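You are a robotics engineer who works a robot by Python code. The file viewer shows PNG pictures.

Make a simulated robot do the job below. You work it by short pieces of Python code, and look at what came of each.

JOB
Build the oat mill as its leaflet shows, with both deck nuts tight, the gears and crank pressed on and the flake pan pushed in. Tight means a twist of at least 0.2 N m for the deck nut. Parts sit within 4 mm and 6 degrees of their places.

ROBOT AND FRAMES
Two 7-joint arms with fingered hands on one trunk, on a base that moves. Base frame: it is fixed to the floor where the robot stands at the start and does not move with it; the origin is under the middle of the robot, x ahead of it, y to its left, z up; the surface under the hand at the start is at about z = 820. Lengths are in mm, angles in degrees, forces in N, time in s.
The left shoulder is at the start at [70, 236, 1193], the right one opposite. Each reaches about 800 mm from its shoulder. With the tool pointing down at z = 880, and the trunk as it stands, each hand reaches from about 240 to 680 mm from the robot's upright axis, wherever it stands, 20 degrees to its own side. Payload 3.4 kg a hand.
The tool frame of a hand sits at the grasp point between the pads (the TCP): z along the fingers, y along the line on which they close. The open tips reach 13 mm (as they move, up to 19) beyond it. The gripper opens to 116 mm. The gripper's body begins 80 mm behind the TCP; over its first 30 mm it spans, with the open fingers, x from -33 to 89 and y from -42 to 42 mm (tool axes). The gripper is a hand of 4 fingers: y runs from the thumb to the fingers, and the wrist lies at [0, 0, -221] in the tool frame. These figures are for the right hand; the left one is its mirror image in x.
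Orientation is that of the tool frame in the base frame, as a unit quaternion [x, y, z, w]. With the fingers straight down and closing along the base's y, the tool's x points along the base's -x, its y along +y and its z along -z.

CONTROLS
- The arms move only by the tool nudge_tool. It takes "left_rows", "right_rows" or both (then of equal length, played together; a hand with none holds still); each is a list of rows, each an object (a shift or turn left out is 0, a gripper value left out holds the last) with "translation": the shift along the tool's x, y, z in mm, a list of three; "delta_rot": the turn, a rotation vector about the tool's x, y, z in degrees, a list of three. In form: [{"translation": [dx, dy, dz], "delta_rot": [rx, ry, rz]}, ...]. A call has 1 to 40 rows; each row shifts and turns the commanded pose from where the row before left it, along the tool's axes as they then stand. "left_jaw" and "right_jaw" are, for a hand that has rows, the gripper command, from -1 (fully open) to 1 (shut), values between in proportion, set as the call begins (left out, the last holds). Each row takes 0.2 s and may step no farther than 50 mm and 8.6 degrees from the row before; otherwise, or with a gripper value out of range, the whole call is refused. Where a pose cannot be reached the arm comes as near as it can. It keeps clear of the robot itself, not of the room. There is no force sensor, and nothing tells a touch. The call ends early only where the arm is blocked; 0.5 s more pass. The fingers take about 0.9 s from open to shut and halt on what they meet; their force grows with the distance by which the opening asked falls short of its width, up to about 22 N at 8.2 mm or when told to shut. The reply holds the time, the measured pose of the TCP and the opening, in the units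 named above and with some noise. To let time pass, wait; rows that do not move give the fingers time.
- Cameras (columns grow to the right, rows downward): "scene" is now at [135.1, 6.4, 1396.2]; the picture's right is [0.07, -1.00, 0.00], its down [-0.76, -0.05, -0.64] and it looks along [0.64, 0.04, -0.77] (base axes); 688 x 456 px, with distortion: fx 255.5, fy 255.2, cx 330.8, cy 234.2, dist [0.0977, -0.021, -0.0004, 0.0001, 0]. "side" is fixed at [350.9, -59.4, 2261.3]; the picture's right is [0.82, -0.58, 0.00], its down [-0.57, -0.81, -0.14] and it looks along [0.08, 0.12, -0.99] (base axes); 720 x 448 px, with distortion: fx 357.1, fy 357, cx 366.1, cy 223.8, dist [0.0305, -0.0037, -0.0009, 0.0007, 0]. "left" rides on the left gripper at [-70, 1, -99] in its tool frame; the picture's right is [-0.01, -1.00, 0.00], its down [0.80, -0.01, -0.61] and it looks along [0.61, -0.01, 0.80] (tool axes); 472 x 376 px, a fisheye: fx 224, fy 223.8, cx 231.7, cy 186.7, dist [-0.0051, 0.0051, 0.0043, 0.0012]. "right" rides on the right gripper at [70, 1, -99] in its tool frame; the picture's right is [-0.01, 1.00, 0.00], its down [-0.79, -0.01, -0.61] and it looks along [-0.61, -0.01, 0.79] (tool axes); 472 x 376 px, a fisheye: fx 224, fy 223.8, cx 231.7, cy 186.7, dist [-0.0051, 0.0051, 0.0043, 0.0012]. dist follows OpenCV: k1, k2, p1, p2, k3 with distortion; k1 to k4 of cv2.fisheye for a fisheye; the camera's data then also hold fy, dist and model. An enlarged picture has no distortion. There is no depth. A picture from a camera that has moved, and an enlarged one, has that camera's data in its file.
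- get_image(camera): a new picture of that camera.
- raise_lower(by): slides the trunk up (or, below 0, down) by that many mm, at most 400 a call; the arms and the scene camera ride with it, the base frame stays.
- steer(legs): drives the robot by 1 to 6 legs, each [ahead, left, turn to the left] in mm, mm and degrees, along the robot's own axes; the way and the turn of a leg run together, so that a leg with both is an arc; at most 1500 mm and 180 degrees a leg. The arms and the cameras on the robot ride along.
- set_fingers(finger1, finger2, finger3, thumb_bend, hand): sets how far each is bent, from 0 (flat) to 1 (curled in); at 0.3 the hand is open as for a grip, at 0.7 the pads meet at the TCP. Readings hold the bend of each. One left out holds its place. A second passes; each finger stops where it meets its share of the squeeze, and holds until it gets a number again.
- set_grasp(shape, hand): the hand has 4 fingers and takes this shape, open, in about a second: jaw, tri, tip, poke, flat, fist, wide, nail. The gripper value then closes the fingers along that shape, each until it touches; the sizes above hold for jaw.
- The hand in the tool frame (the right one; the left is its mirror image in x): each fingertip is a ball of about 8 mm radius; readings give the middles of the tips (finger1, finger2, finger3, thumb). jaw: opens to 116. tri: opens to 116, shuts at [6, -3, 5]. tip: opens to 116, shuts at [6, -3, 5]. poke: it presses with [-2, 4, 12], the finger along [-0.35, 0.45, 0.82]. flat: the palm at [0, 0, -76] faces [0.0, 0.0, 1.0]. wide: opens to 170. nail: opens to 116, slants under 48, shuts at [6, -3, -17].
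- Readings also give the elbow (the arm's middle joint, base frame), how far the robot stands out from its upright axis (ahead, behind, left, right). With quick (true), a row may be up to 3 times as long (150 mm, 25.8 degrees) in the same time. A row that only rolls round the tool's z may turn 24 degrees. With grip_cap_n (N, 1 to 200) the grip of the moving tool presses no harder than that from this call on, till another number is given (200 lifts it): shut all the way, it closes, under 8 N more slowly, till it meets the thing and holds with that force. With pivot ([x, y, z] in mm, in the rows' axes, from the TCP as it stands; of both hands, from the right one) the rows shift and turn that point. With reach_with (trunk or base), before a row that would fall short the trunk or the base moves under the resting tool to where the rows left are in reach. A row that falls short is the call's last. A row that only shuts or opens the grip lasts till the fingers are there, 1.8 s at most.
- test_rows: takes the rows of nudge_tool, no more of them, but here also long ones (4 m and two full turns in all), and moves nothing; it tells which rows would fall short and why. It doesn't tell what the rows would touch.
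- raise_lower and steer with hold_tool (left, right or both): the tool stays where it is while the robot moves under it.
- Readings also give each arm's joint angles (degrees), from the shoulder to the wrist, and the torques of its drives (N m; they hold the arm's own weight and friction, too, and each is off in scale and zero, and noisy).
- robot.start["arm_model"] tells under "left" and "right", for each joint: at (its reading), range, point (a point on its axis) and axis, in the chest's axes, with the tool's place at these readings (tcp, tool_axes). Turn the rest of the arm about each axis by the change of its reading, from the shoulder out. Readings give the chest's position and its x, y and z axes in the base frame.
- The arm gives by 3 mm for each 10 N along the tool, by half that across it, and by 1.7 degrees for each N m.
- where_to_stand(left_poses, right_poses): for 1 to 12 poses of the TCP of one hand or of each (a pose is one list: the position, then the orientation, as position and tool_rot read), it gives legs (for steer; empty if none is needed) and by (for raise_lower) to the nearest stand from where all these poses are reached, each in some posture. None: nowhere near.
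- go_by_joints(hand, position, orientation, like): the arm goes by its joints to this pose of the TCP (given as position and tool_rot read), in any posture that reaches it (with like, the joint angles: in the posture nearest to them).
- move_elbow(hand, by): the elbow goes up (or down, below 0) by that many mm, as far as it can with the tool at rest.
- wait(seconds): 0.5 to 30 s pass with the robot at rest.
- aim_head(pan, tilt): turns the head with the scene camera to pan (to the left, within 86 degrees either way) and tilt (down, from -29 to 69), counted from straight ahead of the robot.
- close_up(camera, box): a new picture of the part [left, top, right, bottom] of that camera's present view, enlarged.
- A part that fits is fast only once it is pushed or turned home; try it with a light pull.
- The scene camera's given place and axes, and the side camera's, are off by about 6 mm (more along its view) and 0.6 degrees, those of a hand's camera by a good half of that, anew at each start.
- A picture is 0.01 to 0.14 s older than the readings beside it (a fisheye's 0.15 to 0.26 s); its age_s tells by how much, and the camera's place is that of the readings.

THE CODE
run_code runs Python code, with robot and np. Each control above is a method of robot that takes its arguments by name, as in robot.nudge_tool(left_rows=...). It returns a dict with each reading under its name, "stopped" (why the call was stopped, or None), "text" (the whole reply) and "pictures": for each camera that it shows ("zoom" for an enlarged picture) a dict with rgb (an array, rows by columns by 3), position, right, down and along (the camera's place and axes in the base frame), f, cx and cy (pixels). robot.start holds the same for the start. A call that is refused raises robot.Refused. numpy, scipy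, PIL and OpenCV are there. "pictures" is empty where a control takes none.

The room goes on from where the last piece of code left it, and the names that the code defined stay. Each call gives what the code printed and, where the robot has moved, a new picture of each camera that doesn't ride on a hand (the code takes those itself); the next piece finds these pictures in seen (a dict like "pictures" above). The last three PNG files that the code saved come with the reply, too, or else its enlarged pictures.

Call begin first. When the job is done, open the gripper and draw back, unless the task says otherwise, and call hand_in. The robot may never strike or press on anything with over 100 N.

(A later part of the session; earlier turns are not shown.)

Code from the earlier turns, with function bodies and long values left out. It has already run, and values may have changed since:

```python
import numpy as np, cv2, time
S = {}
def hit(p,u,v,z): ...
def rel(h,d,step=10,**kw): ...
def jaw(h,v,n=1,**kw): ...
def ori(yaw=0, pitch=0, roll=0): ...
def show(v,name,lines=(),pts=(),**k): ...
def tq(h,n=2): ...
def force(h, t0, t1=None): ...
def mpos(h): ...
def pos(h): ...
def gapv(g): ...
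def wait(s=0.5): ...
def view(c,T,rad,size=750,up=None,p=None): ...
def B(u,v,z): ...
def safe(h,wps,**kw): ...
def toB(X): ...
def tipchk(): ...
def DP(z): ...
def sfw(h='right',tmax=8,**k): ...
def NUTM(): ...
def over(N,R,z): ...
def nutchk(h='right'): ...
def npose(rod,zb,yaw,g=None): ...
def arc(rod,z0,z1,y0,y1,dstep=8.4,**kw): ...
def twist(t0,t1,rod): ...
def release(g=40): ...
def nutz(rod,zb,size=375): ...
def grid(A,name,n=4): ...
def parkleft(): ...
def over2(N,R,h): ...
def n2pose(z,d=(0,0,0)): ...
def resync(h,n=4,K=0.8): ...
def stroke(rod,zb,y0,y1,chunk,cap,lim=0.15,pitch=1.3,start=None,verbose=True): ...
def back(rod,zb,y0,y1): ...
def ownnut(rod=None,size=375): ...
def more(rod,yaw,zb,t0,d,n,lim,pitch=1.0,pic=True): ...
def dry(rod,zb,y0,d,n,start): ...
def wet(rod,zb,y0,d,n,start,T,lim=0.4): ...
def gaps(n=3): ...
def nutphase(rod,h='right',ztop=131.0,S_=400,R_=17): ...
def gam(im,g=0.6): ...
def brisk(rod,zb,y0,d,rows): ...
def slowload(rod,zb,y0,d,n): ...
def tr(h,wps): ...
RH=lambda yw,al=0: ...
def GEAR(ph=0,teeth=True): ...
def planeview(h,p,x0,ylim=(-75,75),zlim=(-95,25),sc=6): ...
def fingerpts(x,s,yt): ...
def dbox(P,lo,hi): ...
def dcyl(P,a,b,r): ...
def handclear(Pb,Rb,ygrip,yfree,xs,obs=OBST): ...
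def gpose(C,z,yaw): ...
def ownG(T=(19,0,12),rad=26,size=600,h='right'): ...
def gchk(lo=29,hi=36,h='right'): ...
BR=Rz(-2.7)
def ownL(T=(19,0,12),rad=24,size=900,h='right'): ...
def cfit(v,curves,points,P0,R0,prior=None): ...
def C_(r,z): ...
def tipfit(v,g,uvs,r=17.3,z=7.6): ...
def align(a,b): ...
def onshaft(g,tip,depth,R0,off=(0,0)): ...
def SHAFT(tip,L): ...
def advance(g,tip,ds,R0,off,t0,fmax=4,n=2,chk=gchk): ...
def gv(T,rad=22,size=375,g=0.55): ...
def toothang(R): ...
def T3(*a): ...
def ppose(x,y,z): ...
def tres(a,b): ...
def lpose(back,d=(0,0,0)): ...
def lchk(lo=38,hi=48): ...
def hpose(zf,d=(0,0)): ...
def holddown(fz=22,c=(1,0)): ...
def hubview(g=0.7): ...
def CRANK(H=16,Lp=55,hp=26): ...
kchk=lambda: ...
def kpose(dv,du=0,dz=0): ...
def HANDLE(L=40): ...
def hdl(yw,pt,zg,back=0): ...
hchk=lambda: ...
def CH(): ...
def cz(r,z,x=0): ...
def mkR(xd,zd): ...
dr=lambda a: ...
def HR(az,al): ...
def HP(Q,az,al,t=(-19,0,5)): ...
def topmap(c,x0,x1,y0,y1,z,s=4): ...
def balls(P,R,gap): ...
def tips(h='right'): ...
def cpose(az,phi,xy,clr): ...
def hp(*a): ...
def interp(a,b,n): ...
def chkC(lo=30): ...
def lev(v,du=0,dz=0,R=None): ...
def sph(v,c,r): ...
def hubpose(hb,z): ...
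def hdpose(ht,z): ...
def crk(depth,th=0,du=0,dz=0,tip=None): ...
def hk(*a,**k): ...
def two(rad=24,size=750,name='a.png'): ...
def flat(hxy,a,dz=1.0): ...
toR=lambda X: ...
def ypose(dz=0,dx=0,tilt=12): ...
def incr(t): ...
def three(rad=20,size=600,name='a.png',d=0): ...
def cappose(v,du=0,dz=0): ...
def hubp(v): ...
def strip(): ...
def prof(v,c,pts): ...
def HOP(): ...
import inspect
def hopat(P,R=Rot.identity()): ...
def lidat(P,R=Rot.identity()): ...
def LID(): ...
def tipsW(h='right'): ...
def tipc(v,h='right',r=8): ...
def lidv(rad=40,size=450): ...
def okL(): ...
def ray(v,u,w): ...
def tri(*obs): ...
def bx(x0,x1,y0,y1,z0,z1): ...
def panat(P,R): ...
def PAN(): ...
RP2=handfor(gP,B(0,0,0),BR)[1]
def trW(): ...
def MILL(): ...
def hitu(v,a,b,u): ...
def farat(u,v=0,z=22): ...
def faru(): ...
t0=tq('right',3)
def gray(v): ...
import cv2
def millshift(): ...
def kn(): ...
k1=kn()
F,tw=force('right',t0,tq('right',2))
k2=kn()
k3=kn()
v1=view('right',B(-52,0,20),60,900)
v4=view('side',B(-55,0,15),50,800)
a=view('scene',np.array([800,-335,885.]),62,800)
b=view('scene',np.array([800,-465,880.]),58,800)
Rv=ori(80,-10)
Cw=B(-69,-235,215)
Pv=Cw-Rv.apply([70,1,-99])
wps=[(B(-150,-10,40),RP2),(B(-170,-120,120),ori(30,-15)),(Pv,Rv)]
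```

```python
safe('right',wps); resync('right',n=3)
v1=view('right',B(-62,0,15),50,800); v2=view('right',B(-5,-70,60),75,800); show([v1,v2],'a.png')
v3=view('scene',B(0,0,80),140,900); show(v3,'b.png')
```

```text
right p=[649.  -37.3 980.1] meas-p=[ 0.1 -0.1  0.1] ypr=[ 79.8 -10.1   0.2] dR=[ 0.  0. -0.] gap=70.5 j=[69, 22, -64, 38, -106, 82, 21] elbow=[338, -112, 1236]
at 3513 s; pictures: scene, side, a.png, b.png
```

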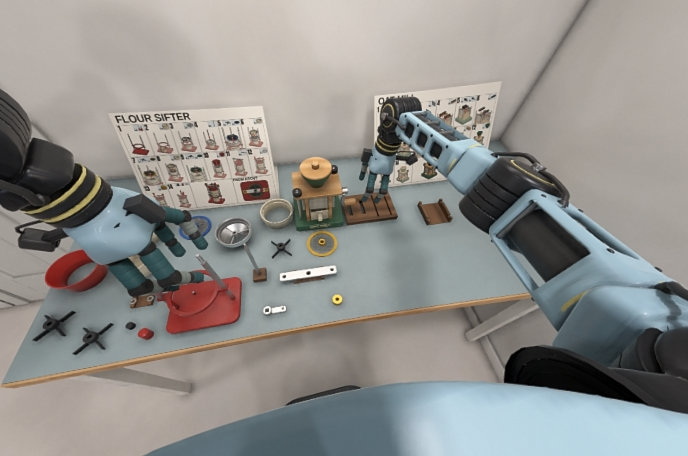

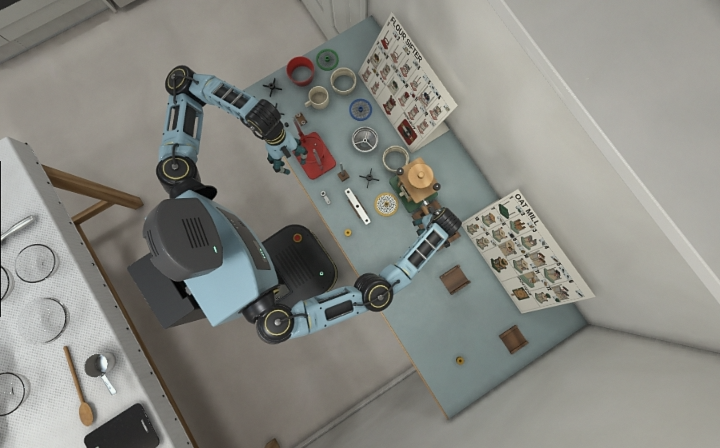

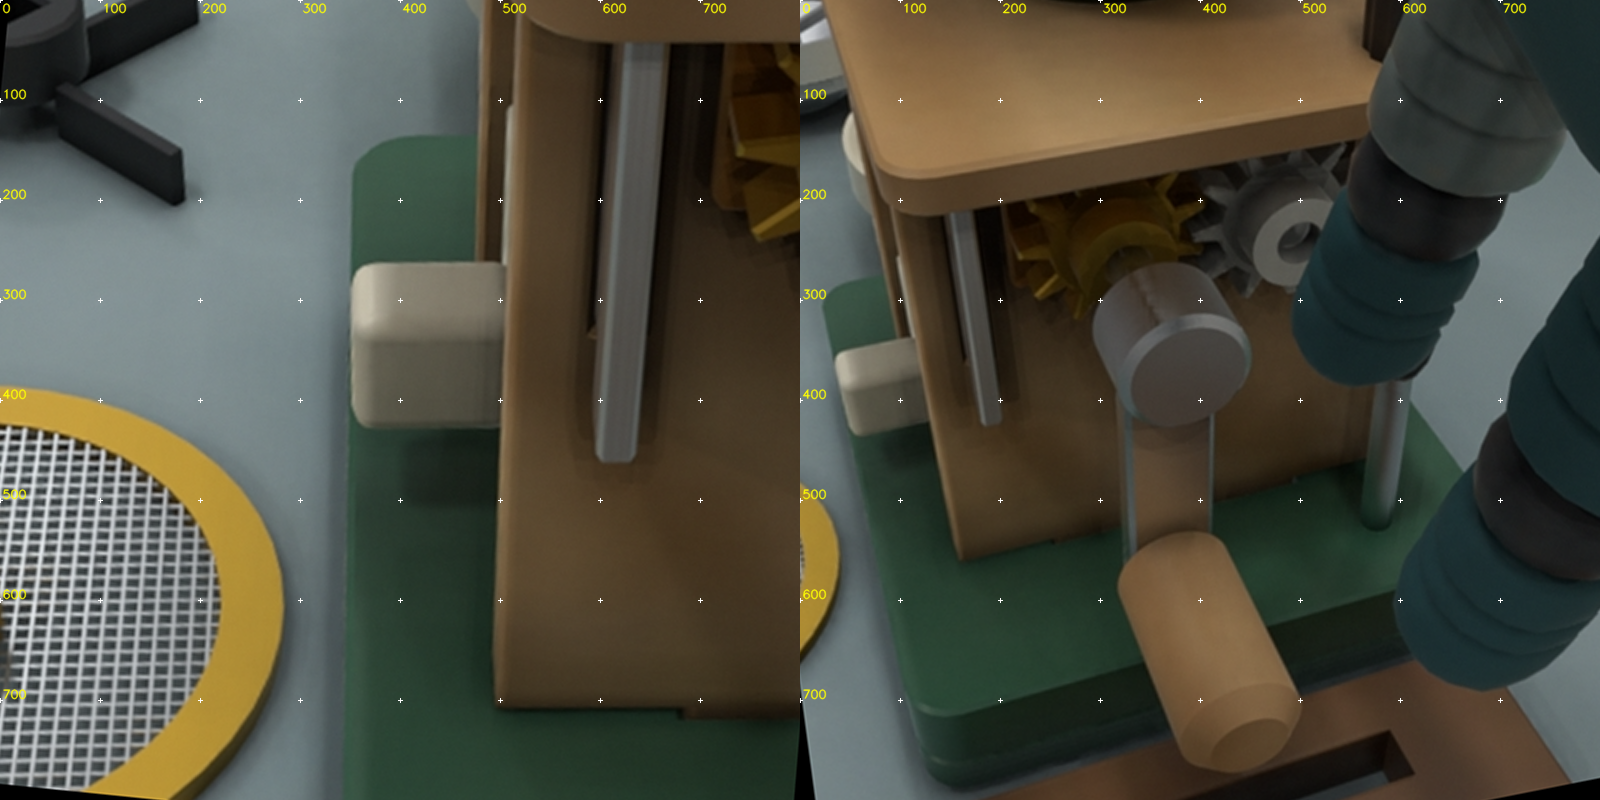

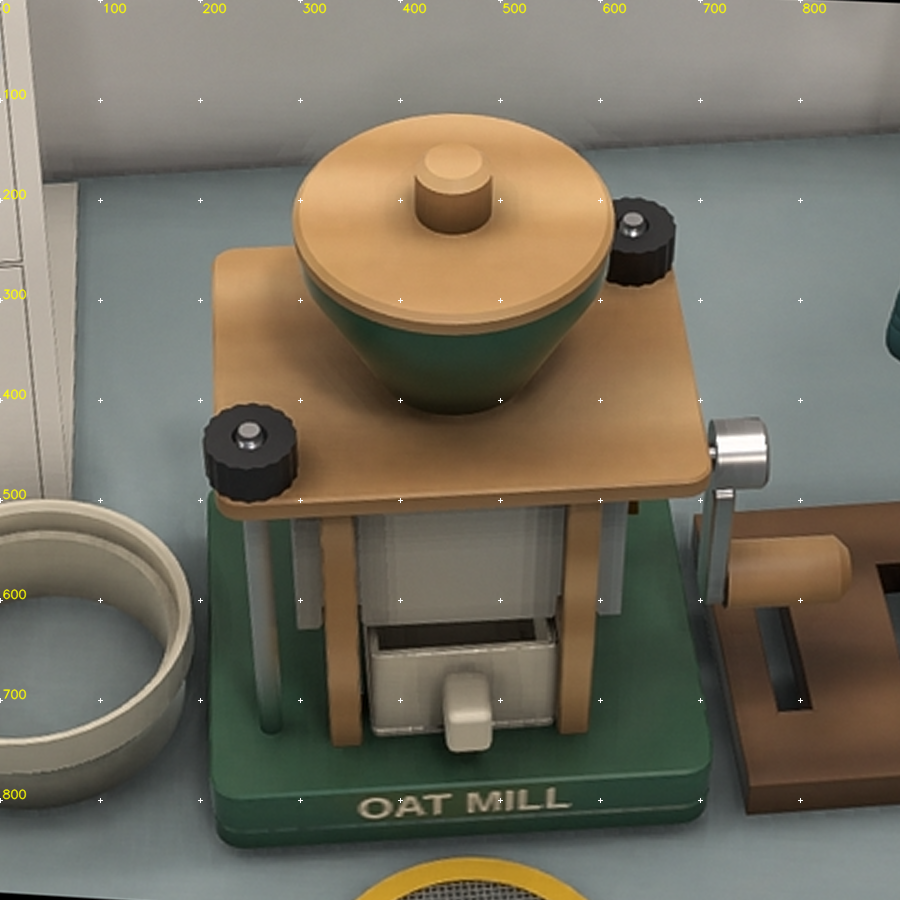

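```python
safe('right',[(B(-170,-170,170),ori(45,-10)),(np.array([430,-150,1100.]),ori(20,0))])
jaw('right',-1,quiet=True,grip_cap_n=200)
H=cv2.getPerspectiveTransform(np.float32([[234,367],[470,247],[589,583],[355,702]]),np.float32([[-70,80],[70,80],[70,-80],[-70,-80]]))
print(cv2.perspectiveTransform(np.float32([[[451,654],[464,688],[485,757],[411,474],[296,384],[528,561]]]),H).round(1))
v4=view('side',B(-10,-70,60),80,800); show(v4,'a.png')
p0=robot.start['pictures']['side']['rgb']; p1=robot.get_image(camera='side')['pictures']['side']['rgb']
from PIL import Image
im=np.hstack([np.asarray(p0)[0:440,230:610],np.asarray(p1)[0:440,230:610]]); Image.fromarray(im.astype(np.uint8)).resize((im.shape[1]*2,im.shape[0]*2),Image.LANCZOS).save('b.png')
```

```text
right p=[ 427.7 -149.9 1098.4] meas-p=[-0.4  0.  -0.3] ypr=[19.9 -0.1 -0.2] dR=[-0. -0. -0.] gap=70.5 j=[55, 79, -51, 116, -94, 96, 105] elbow=[159, -300, 1292]
[[[ -12.7  -80.3]
  [ -12.3  -96.9]
  [ -14.2 -129.4]
  [  -0.4    0.8]
  [ -42.    60.6]
  [  43.1  -58.4]]]
at 3517 s; pictures: scene, side, a.png, b.png
```

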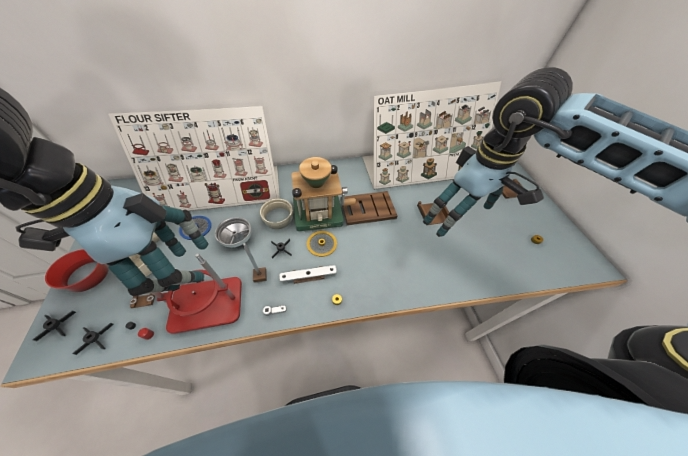

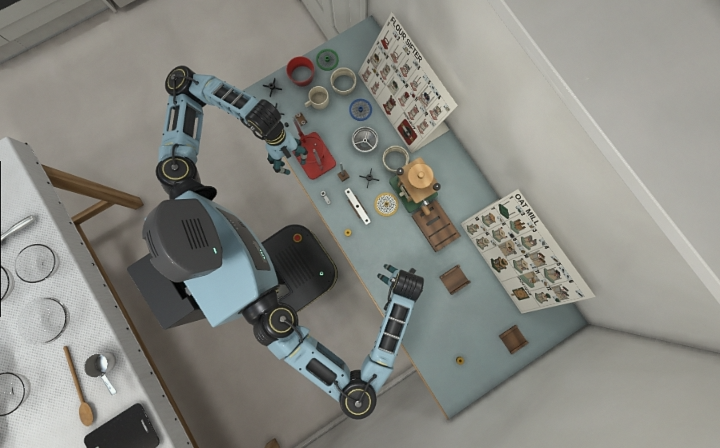

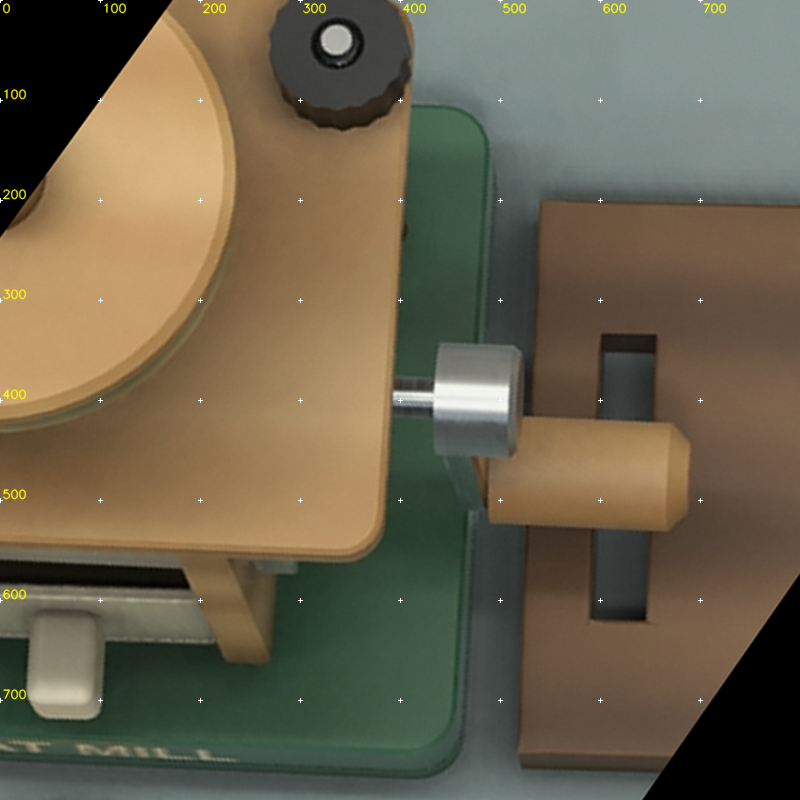

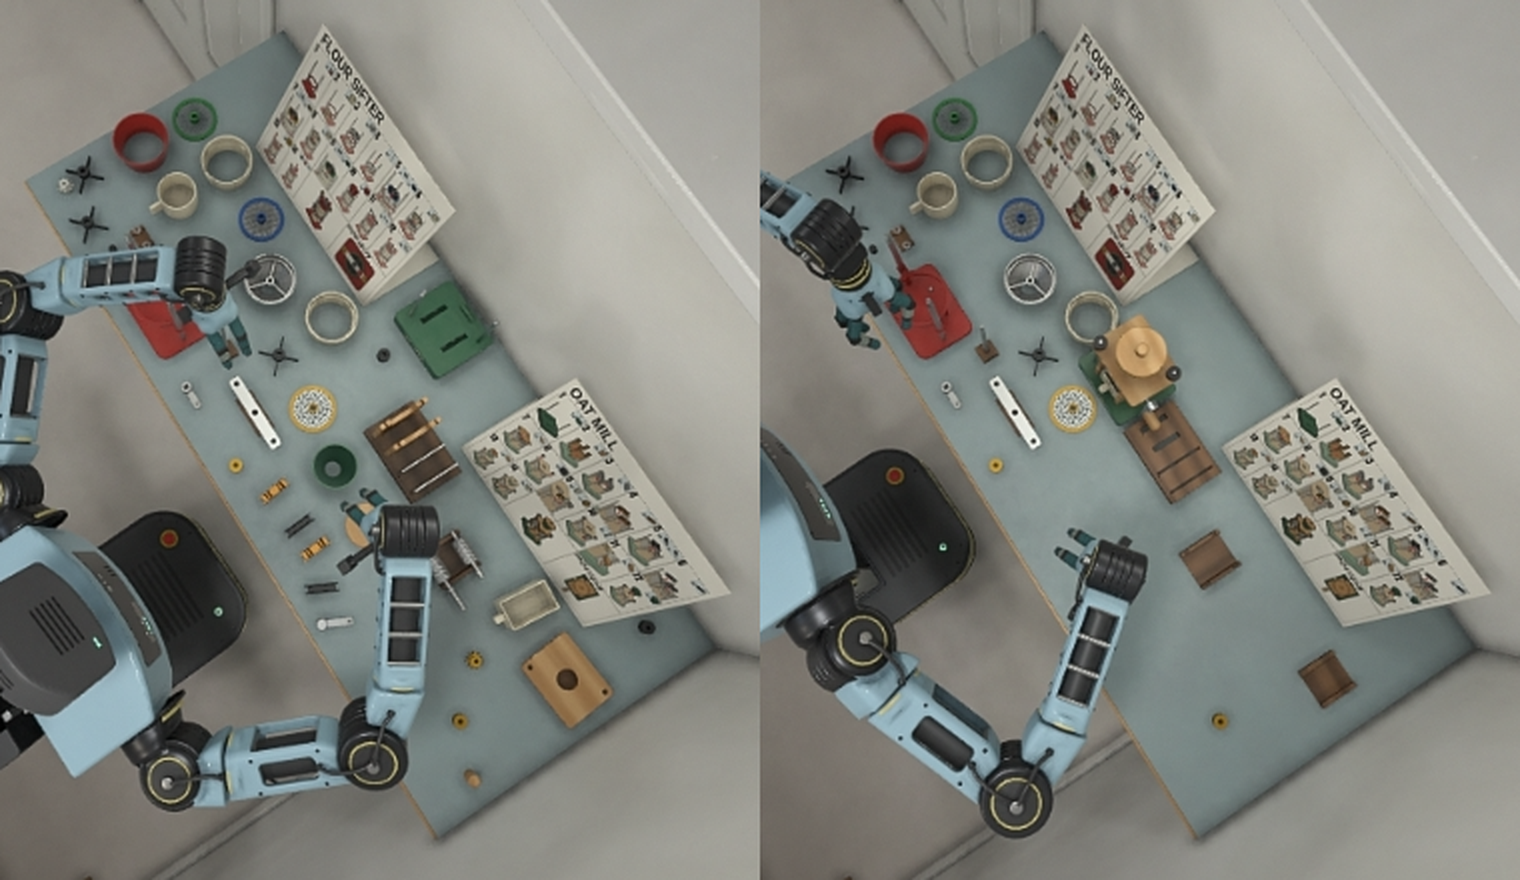

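```python
for n,p,z in [('deck edge',(389,400),967),('hub start',(435,400),940),('hub end',(520,402),940),('handle end',(690,477),882),('base edge',(474,400),850),('nut',(336,40),984)]:
    print(n,toB(hit(v4,*p,z)).round(1))
jaw('left',-1,quiet=True); wait(2)
print(S['left_finger_gap'],S['right_finger_gap'],pos('left'),pos('right'))
v3=view('scene',B(0,-10,80),140,900); show(v3,'a.png')
```

```text
deck edge [-24.6 -72.8 117. ]
hub start [-17.4 -79.5  90. ]
hub end [-17.4 -96.1  90. ]
handle end [ -17.3 -127.3   32. ]
base edge [  5.7 -80.3   0. ]
nut [ 42.  -60.8 134. ]
115.0 115.6 [ 365.3  353.3 1181.1] [ 427.7 -149.9 1098.4]
at 3520 s; pictures: scene, side, a.png
```

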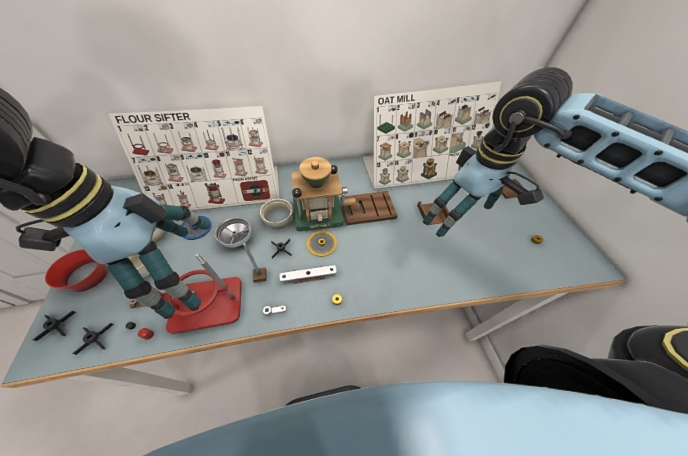

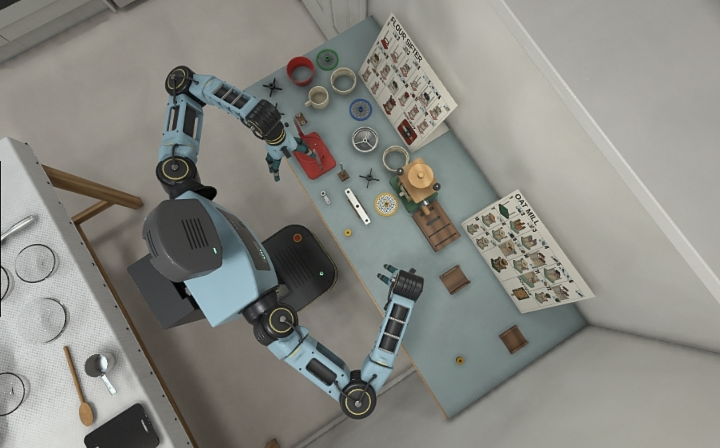

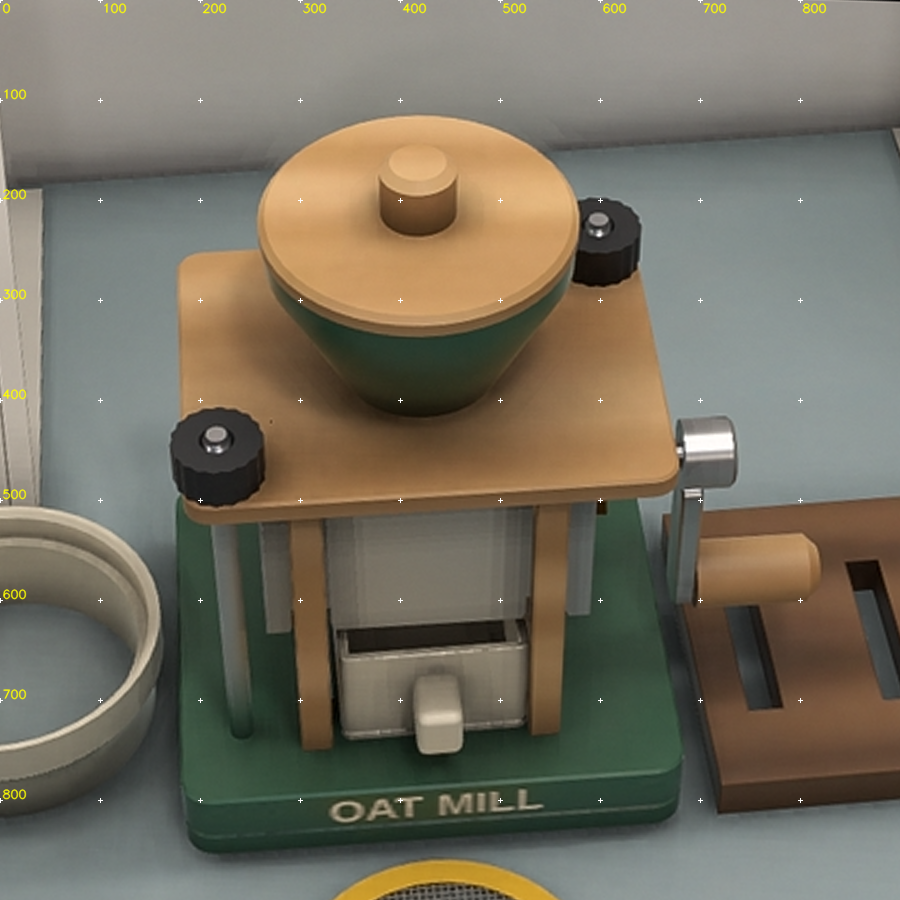

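```python
def hitv(v,a,b,vv):
    c,d=ray(v,a,b); cb=toB(c); db=BR.inv().apply(d); return cb+db*(vv-cb[1])/db[1]
X,e=tri((v2,377,368),(v4,520,402)); print('hub end',toB(X).round(1),e)
X,e=tri((v2,450,742),(v4,690,477)); print('handle end',toB(X).round(1),e)
print('hub',hitv(v2,377,368,-96.5).round(1),'rod foot',toB(hit(v2,576,519,850)).round(1),'plate front foot',toB(hit(v2,163,561,850)).round(1),'white',[hitv(v2,499,238,s).round(1) for s in (-60,-64,-68)])
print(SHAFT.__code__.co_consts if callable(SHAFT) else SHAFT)
H=cv2.getPerspectiveTransform(np.float32([[198,341],[458,323],[477,613],[218,638]]),np.float32([[-70,80],[70,80],[70,-80],[-70,-80]]))
print(cv2.perspectiveTransform(np.float32([[[321.5,645],[320,623],[326,715],[338,480],[253,375],[423,584]]]),H).round(1))
for k in ('SH','SU','SZ','CHP','SHP'):
    if k in globals(): print(k,globals()[k])
```

```text
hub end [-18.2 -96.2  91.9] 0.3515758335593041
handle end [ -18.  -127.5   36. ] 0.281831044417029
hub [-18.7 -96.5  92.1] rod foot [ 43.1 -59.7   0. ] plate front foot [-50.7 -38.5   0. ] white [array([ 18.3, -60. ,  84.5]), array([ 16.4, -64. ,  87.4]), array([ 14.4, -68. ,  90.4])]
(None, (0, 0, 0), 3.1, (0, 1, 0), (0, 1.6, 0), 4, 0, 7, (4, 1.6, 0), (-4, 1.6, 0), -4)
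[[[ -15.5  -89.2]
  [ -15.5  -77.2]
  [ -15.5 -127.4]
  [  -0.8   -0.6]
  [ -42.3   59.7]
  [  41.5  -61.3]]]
at 3520 s; pictures: none, as the robot has not moved
```

```python
g=globals()
a=view('scene',np.array([850,-350,1010.]),120,1000); show(a,'a.png')
```

```text
at 3520 s; pictures: a.png
```

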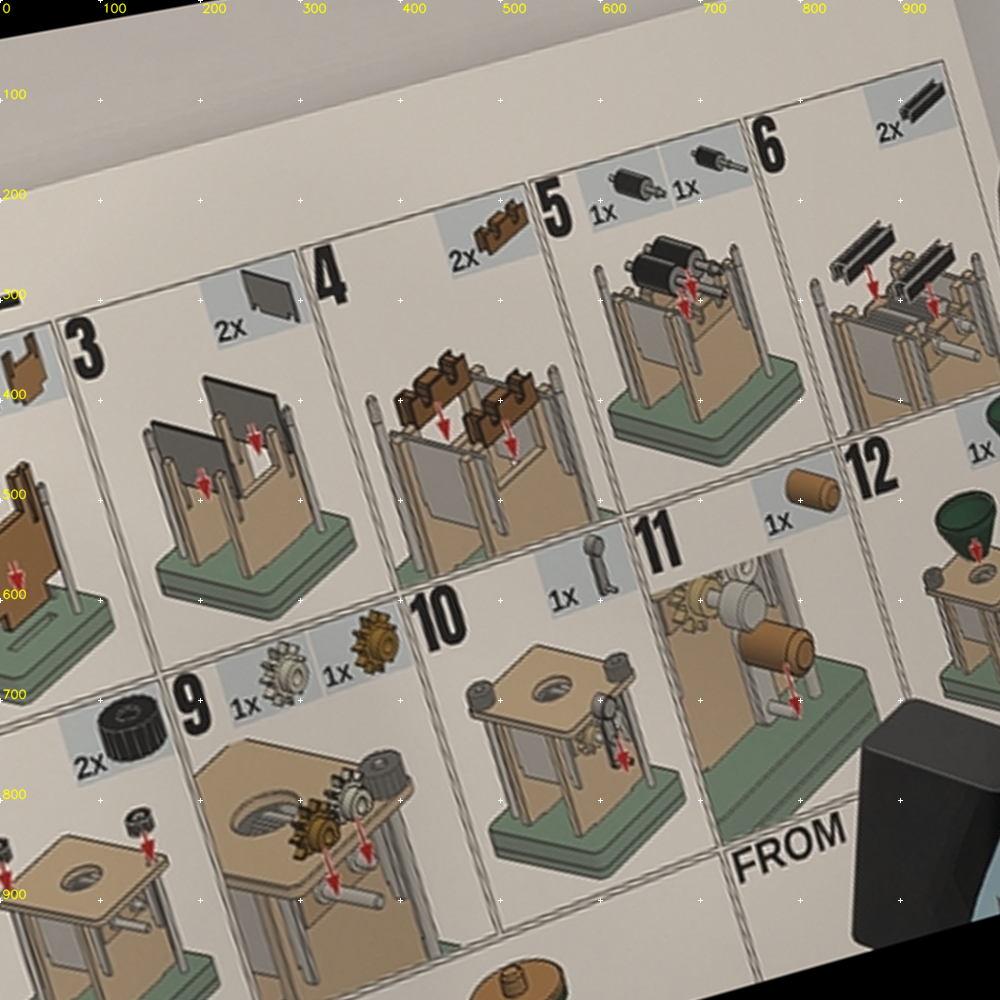

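```python
for k in ('LT','ST','LT2','LTp'):
    try: print(k,g[k],toB(np.array(g[k],float)).round(1))
    except Exception as e: print(k,g[k])
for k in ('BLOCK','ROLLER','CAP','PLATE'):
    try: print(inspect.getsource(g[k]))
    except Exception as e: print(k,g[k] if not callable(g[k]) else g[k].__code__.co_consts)
```

```text
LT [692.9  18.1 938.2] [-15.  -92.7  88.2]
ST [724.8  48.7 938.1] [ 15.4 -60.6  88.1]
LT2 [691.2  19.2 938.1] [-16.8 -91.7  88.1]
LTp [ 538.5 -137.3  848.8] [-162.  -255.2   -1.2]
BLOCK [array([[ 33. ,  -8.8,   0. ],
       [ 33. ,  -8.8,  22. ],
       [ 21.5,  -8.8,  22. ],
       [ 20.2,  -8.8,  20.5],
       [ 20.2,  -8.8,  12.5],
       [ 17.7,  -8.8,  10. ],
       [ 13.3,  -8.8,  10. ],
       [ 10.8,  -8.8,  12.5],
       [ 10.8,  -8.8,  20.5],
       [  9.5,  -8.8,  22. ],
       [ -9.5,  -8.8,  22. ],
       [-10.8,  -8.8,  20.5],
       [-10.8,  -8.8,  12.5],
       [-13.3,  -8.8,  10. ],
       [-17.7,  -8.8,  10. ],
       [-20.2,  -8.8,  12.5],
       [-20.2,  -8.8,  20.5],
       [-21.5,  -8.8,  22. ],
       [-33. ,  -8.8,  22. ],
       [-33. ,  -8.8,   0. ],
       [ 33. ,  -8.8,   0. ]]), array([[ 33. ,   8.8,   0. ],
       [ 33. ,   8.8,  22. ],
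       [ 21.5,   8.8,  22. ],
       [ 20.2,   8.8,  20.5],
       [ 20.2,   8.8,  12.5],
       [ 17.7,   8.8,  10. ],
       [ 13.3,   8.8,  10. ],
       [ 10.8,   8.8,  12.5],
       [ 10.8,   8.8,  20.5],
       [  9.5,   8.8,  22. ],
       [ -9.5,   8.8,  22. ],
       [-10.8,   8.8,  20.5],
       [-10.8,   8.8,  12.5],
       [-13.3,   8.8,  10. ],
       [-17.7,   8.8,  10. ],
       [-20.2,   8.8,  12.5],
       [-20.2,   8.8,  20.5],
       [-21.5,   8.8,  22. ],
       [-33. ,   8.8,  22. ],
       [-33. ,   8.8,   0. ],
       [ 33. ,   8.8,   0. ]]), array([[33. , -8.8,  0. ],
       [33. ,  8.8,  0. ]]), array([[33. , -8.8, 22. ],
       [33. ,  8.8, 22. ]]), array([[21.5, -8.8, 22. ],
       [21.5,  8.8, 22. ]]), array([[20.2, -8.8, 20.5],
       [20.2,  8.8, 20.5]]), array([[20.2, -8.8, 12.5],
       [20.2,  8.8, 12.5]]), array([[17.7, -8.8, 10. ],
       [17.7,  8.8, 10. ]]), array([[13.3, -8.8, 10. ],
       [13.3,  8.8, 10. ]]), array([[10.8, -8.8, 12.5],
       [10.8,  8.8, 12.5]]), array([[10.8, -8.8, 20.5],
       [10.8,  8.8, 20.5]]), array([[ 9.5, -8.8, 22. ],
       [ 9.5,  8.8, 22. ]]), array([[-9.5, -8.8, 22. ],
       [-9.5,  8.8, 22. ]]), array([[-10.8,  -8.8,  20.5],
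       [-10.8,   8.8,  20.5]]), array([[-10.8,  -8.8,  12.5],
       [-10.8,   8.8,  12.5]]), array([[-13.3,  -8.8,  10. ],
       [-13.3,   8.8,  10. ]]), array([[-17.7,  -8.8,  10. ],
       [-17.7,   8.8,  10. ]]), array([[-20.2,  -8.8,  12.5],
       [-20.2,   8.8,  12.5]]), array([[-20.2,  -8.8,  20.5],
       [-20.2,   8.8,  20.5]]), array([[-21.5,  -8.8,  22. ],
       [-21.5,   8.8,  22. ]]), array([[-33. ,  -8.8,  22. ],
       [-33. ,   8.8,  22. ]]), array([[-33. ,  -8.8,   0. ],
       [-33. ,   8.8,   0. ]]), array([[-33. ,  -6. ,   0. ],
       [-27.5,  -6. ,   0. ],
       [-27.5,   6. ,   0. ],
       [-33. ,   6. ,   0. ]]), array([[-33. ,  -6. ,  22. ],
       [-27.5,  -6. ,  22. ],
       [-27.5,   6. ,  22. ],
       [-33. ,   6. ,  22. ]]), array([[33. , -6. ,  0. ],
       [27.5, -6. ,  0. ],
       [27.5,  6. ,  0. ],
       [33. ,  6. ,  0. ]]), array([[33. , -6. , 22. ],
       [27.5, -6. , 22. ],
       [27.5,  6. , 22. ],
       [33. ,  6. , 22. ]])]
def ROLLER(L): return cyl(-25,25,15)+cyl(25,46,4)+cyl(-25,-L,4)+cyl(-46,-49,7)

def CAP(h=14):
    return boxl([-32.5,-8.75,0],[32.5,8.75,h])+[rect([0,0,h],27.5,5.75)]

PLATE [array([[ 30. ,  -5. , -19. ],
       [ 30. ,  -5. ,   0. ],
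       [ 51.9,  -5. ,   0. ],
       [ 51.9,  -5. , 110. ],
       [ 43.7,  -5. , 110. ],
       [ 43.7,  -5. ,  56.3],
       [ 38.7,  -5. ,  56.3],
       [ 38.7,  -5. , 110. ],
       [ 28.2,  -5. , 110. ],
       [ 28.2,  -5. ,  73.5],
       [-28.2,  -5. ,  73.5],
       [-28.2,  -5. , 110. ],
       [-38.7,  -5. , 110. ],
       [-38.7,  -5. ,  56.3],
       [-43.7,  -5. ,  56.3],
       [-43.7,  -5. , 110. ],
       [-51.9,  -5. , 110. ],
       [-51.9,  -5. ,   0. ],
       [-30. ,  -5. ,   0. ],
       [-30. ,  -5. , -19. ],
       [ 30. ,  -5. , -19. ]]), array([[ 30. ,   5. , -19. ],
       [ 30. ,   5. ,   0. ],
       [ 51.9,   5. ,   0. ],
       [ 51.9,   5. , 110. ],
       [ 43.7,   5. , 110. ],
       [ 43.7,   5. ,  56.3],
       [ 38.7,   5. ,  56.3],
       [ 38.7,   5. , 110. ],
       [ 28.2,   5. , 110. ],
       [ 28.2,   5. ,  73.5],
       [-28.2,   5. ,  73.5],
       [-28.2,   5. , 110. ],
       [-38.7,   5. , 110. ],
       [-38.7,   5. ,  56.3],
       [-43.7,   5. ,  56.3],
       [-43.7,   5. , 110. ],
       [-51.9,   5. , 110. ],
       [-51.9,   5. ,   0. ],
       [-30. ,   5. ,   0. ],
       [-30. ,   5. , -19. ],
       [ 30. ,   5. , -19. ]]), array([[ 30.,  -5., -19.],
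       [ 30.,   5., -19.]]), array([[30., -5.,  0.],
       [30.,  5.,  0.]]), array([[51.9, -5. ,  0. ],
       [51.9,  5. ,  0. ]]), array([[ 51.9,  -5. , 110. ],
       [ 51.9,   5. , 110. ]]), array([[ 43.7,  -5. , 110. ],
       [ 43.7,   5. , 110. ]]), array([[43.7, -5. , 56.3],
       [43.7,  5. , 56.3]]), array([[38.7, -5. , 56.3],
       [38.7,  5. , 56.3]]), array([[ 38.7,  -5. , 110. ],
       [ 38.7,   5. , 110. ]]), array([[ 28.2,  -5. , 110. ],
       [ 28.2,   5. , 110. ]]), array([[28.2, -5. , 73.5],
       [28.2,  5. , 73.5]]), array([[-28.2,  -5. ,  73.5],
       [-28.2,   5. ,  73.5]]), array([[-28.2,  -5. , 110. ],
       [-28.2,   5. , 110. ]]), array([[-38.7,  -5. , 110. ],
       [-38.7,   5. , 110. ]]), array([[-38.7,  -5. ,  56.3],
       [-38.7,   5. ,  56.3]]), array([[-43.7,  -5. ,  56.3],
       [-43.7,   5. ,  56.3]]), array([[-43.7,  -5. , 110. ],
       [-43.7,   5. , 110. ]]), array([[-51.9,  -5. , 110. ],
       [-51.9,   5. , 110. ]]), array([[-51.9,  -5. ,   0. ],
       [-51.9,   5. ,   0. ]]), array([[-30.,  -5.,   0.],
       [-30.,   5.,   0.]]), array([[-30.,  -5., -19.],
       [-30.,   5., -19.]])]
at 3520 s; pictures: none, as the robot has not moved
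```

```python
Rf=ori(-2.7,-28); Cf_=B(-215,-85,89); Pf=Cf_-Rf.apply([70,1,-99]); print(toB(Pf))
wps=[(np.array([540,-60,950.]),Rf),(Pf,Rf)]
print(tr('right',wps)); safe('right',wps); resync('right',n=4)
vF=view('right',B(-15,-70,80),55,1000)
def NOMS():
    L=[np.array([B(-14.5,-25,88+dz),B(-14.5,-96,88+dz)]) for dz in (-4,4)]+[np.array([B(-14.5,-80,77),B(-14.5,-96,77),B(-14.5,-96,99),B(-14.5,-80,99),B(-14.5,-80,77)])]
    L+=[np.array([B(-55,60,z),B(-55,-72,z),B(57,-72,z)]) for z in (110,117)]
    return L
show(vF,'a.png'); show(vF,'b.png',[NOMS()])
```

```text
[-106.7  -86.    34.5]
every row is in reach
right p=[601.1  30.7 884.7] meas-p=[-0.1  0.3  0. ] ypr=[ -2.8 -28.    0.1] dR=[ 0. -0. -0.] gap=115.6 j=[44, 32, -67, 82, -150, 62, 145] elbow=[267, -156, 1148]
at 3526 s; pictures: scene, side, a.png, b.png
```

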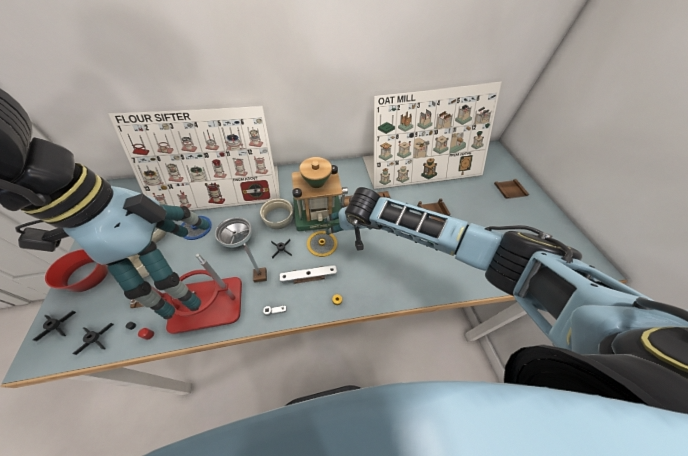

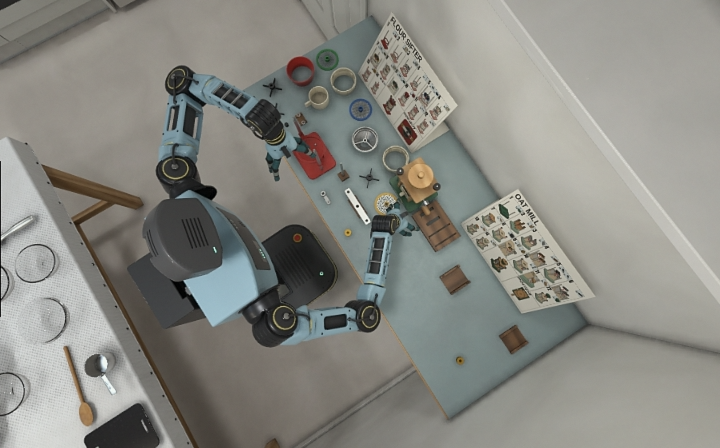

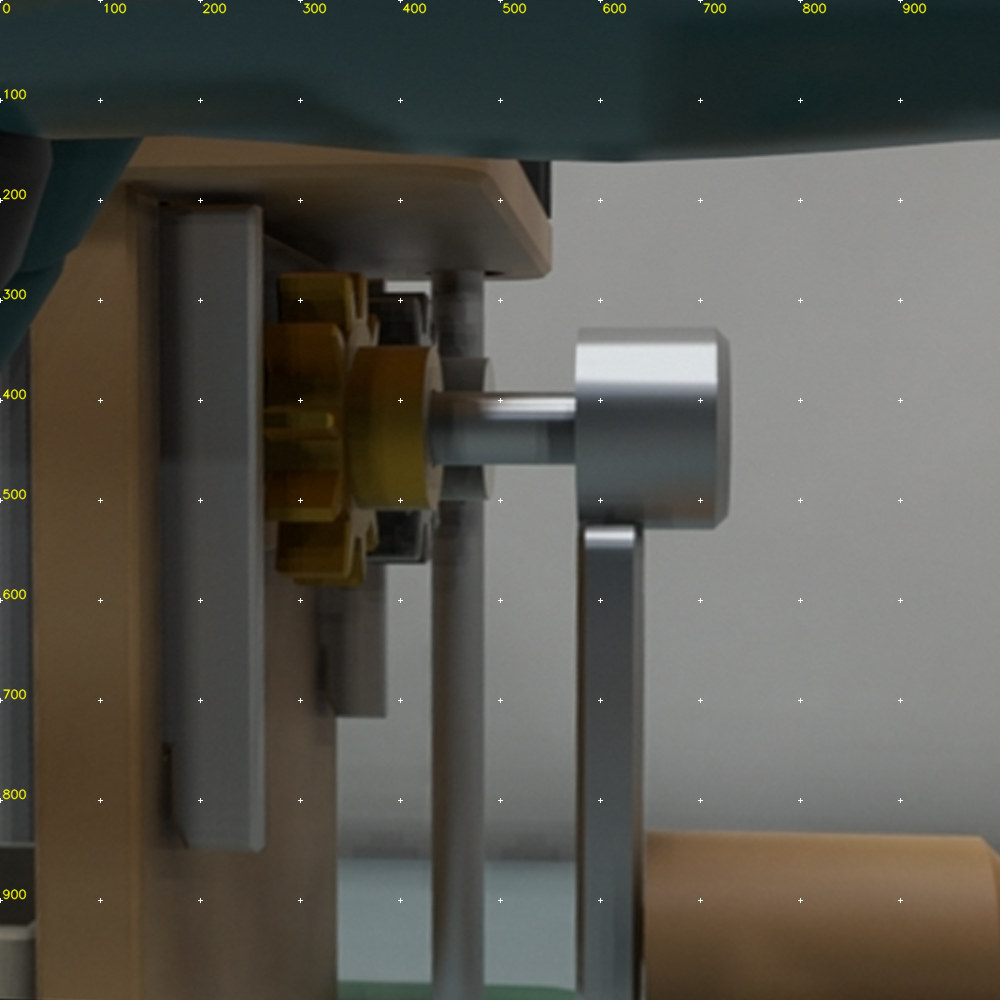

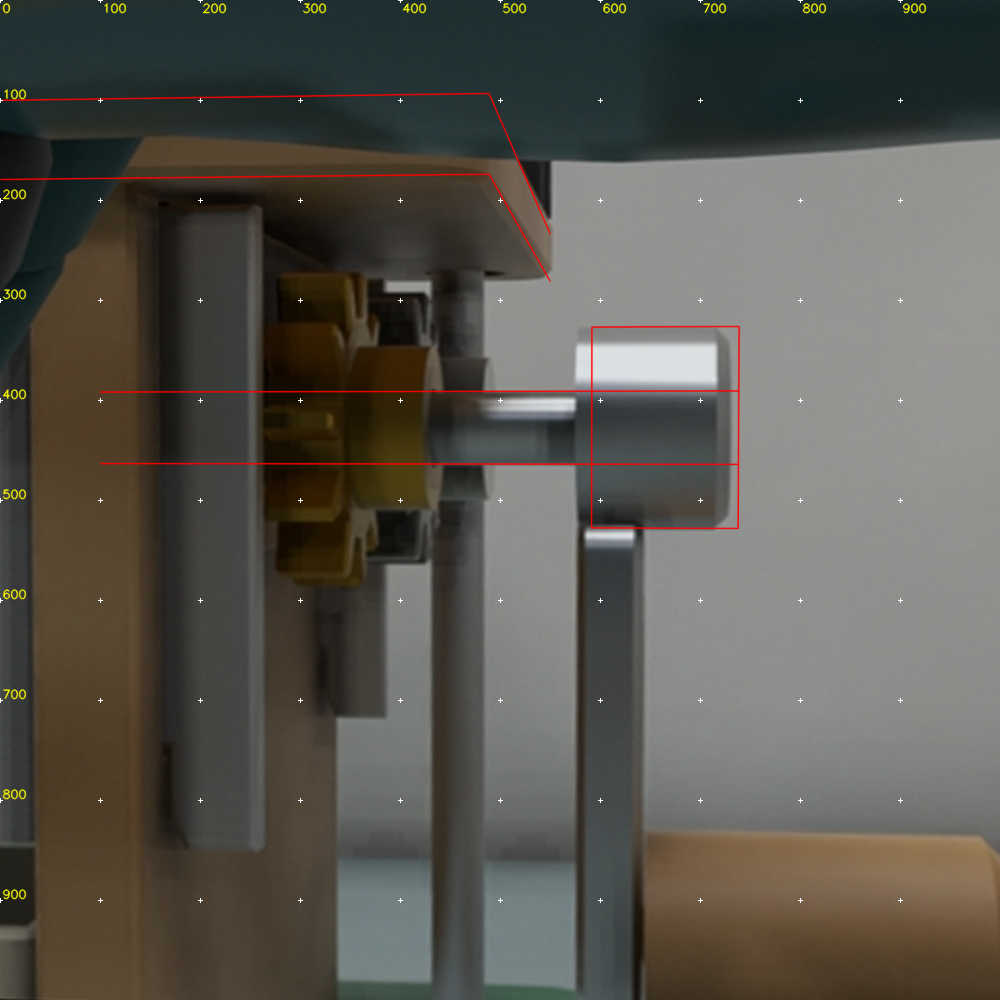

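```python
safe('right',[(np.array([540,-30,930.]),Rf),(np.array([500,-130,1050.]),ori(10,-10)),(np.array([430,-150,1100.]),ori(20,0))])
v4=view('side',B(0,-20,90),110,1100); 
def DKO(du): return [np.array([B(u+du,v,117) for u,v in [(-56,72),(56,72),(56,-72),(-56,-72),(-56,72)]]),np.array([B(u+du,v,88) for u,v in [(-26.5,-80),(-4.5,-80),(-4.5,-96.5),(-26.5,-96.5),(-26.5,-80)]]),np.array([B(u+du,v,0) for u,v in [(-70,80),(-70,-80),(70,-80)]])]
show(v4,'a.png',[DKO(0.8)]); wait(1); print(S['left_finger_gap'],S['right_finger_gap'])
```

```text
right p=[ 431.5 -150.7 1099.4] meas-p=[ 0.3 -0.1 -0.1] ypr=[19.8 -0.2 -0.1] dR=[-0. -0. -0.] gap=115.6 j=[54, 78, -50, 115, -94, 97, 104] elbow=[164, -298, 1286]
115.0 115.6
at 3530 s; pictures: scene, side, a.png
```

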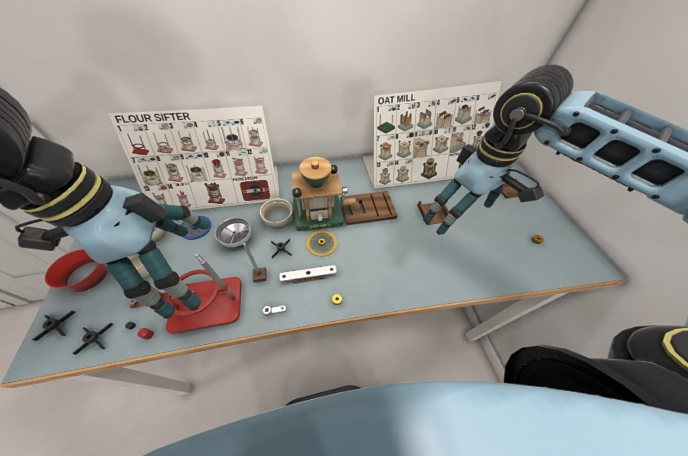

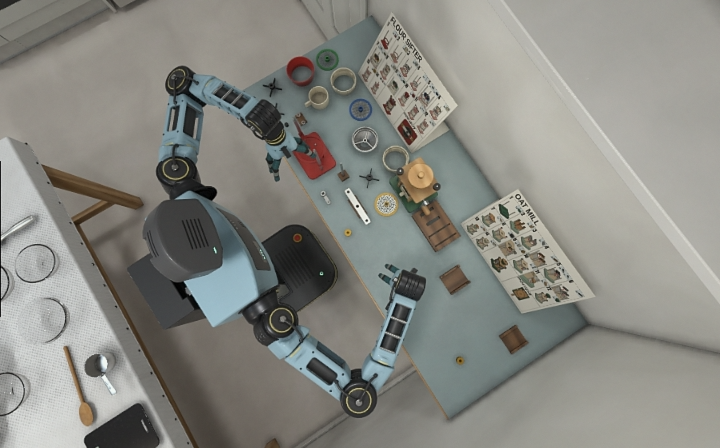

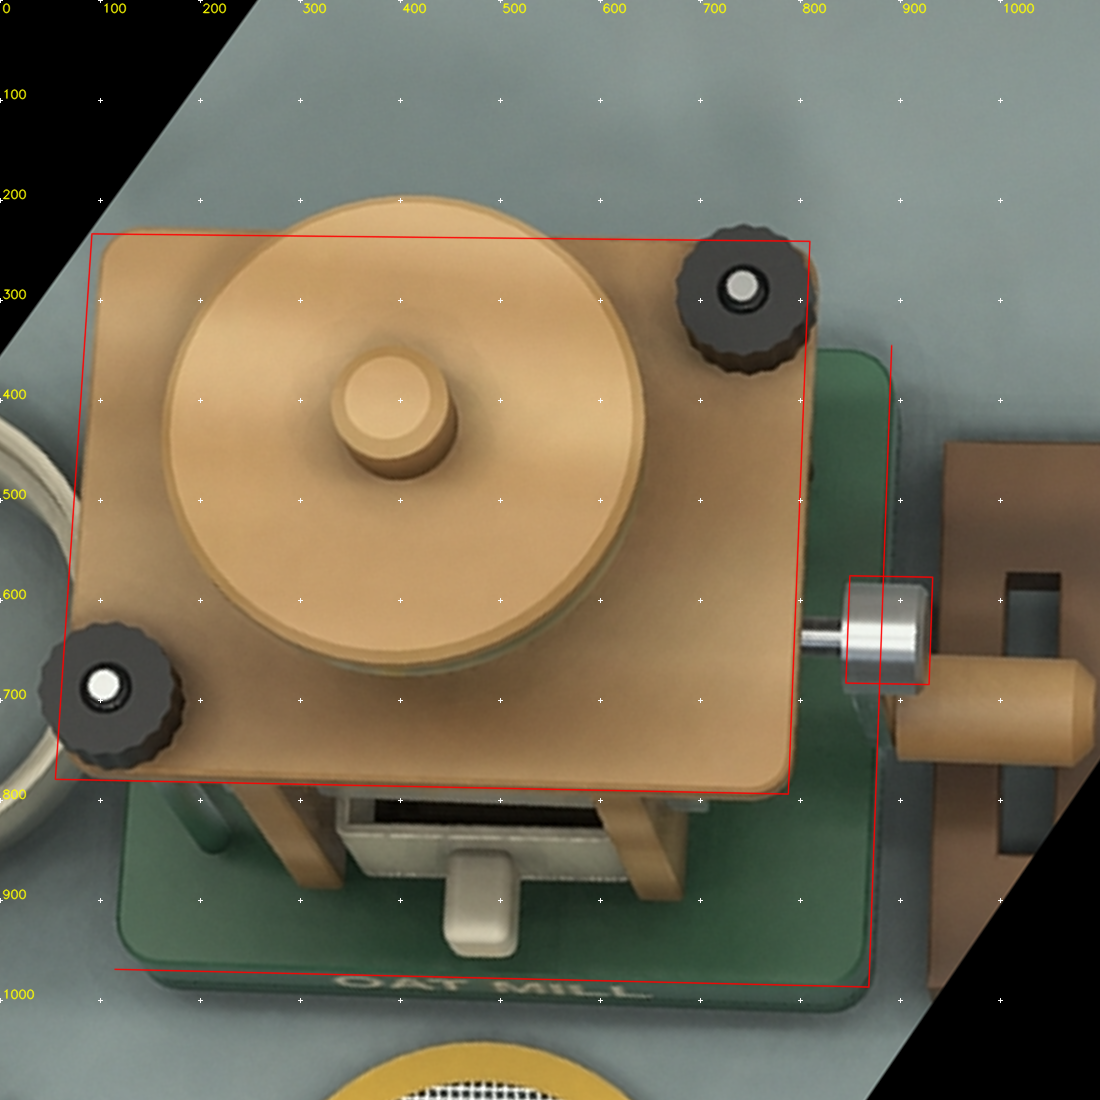

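Request:
hand_in()

```text
Handed in.
```

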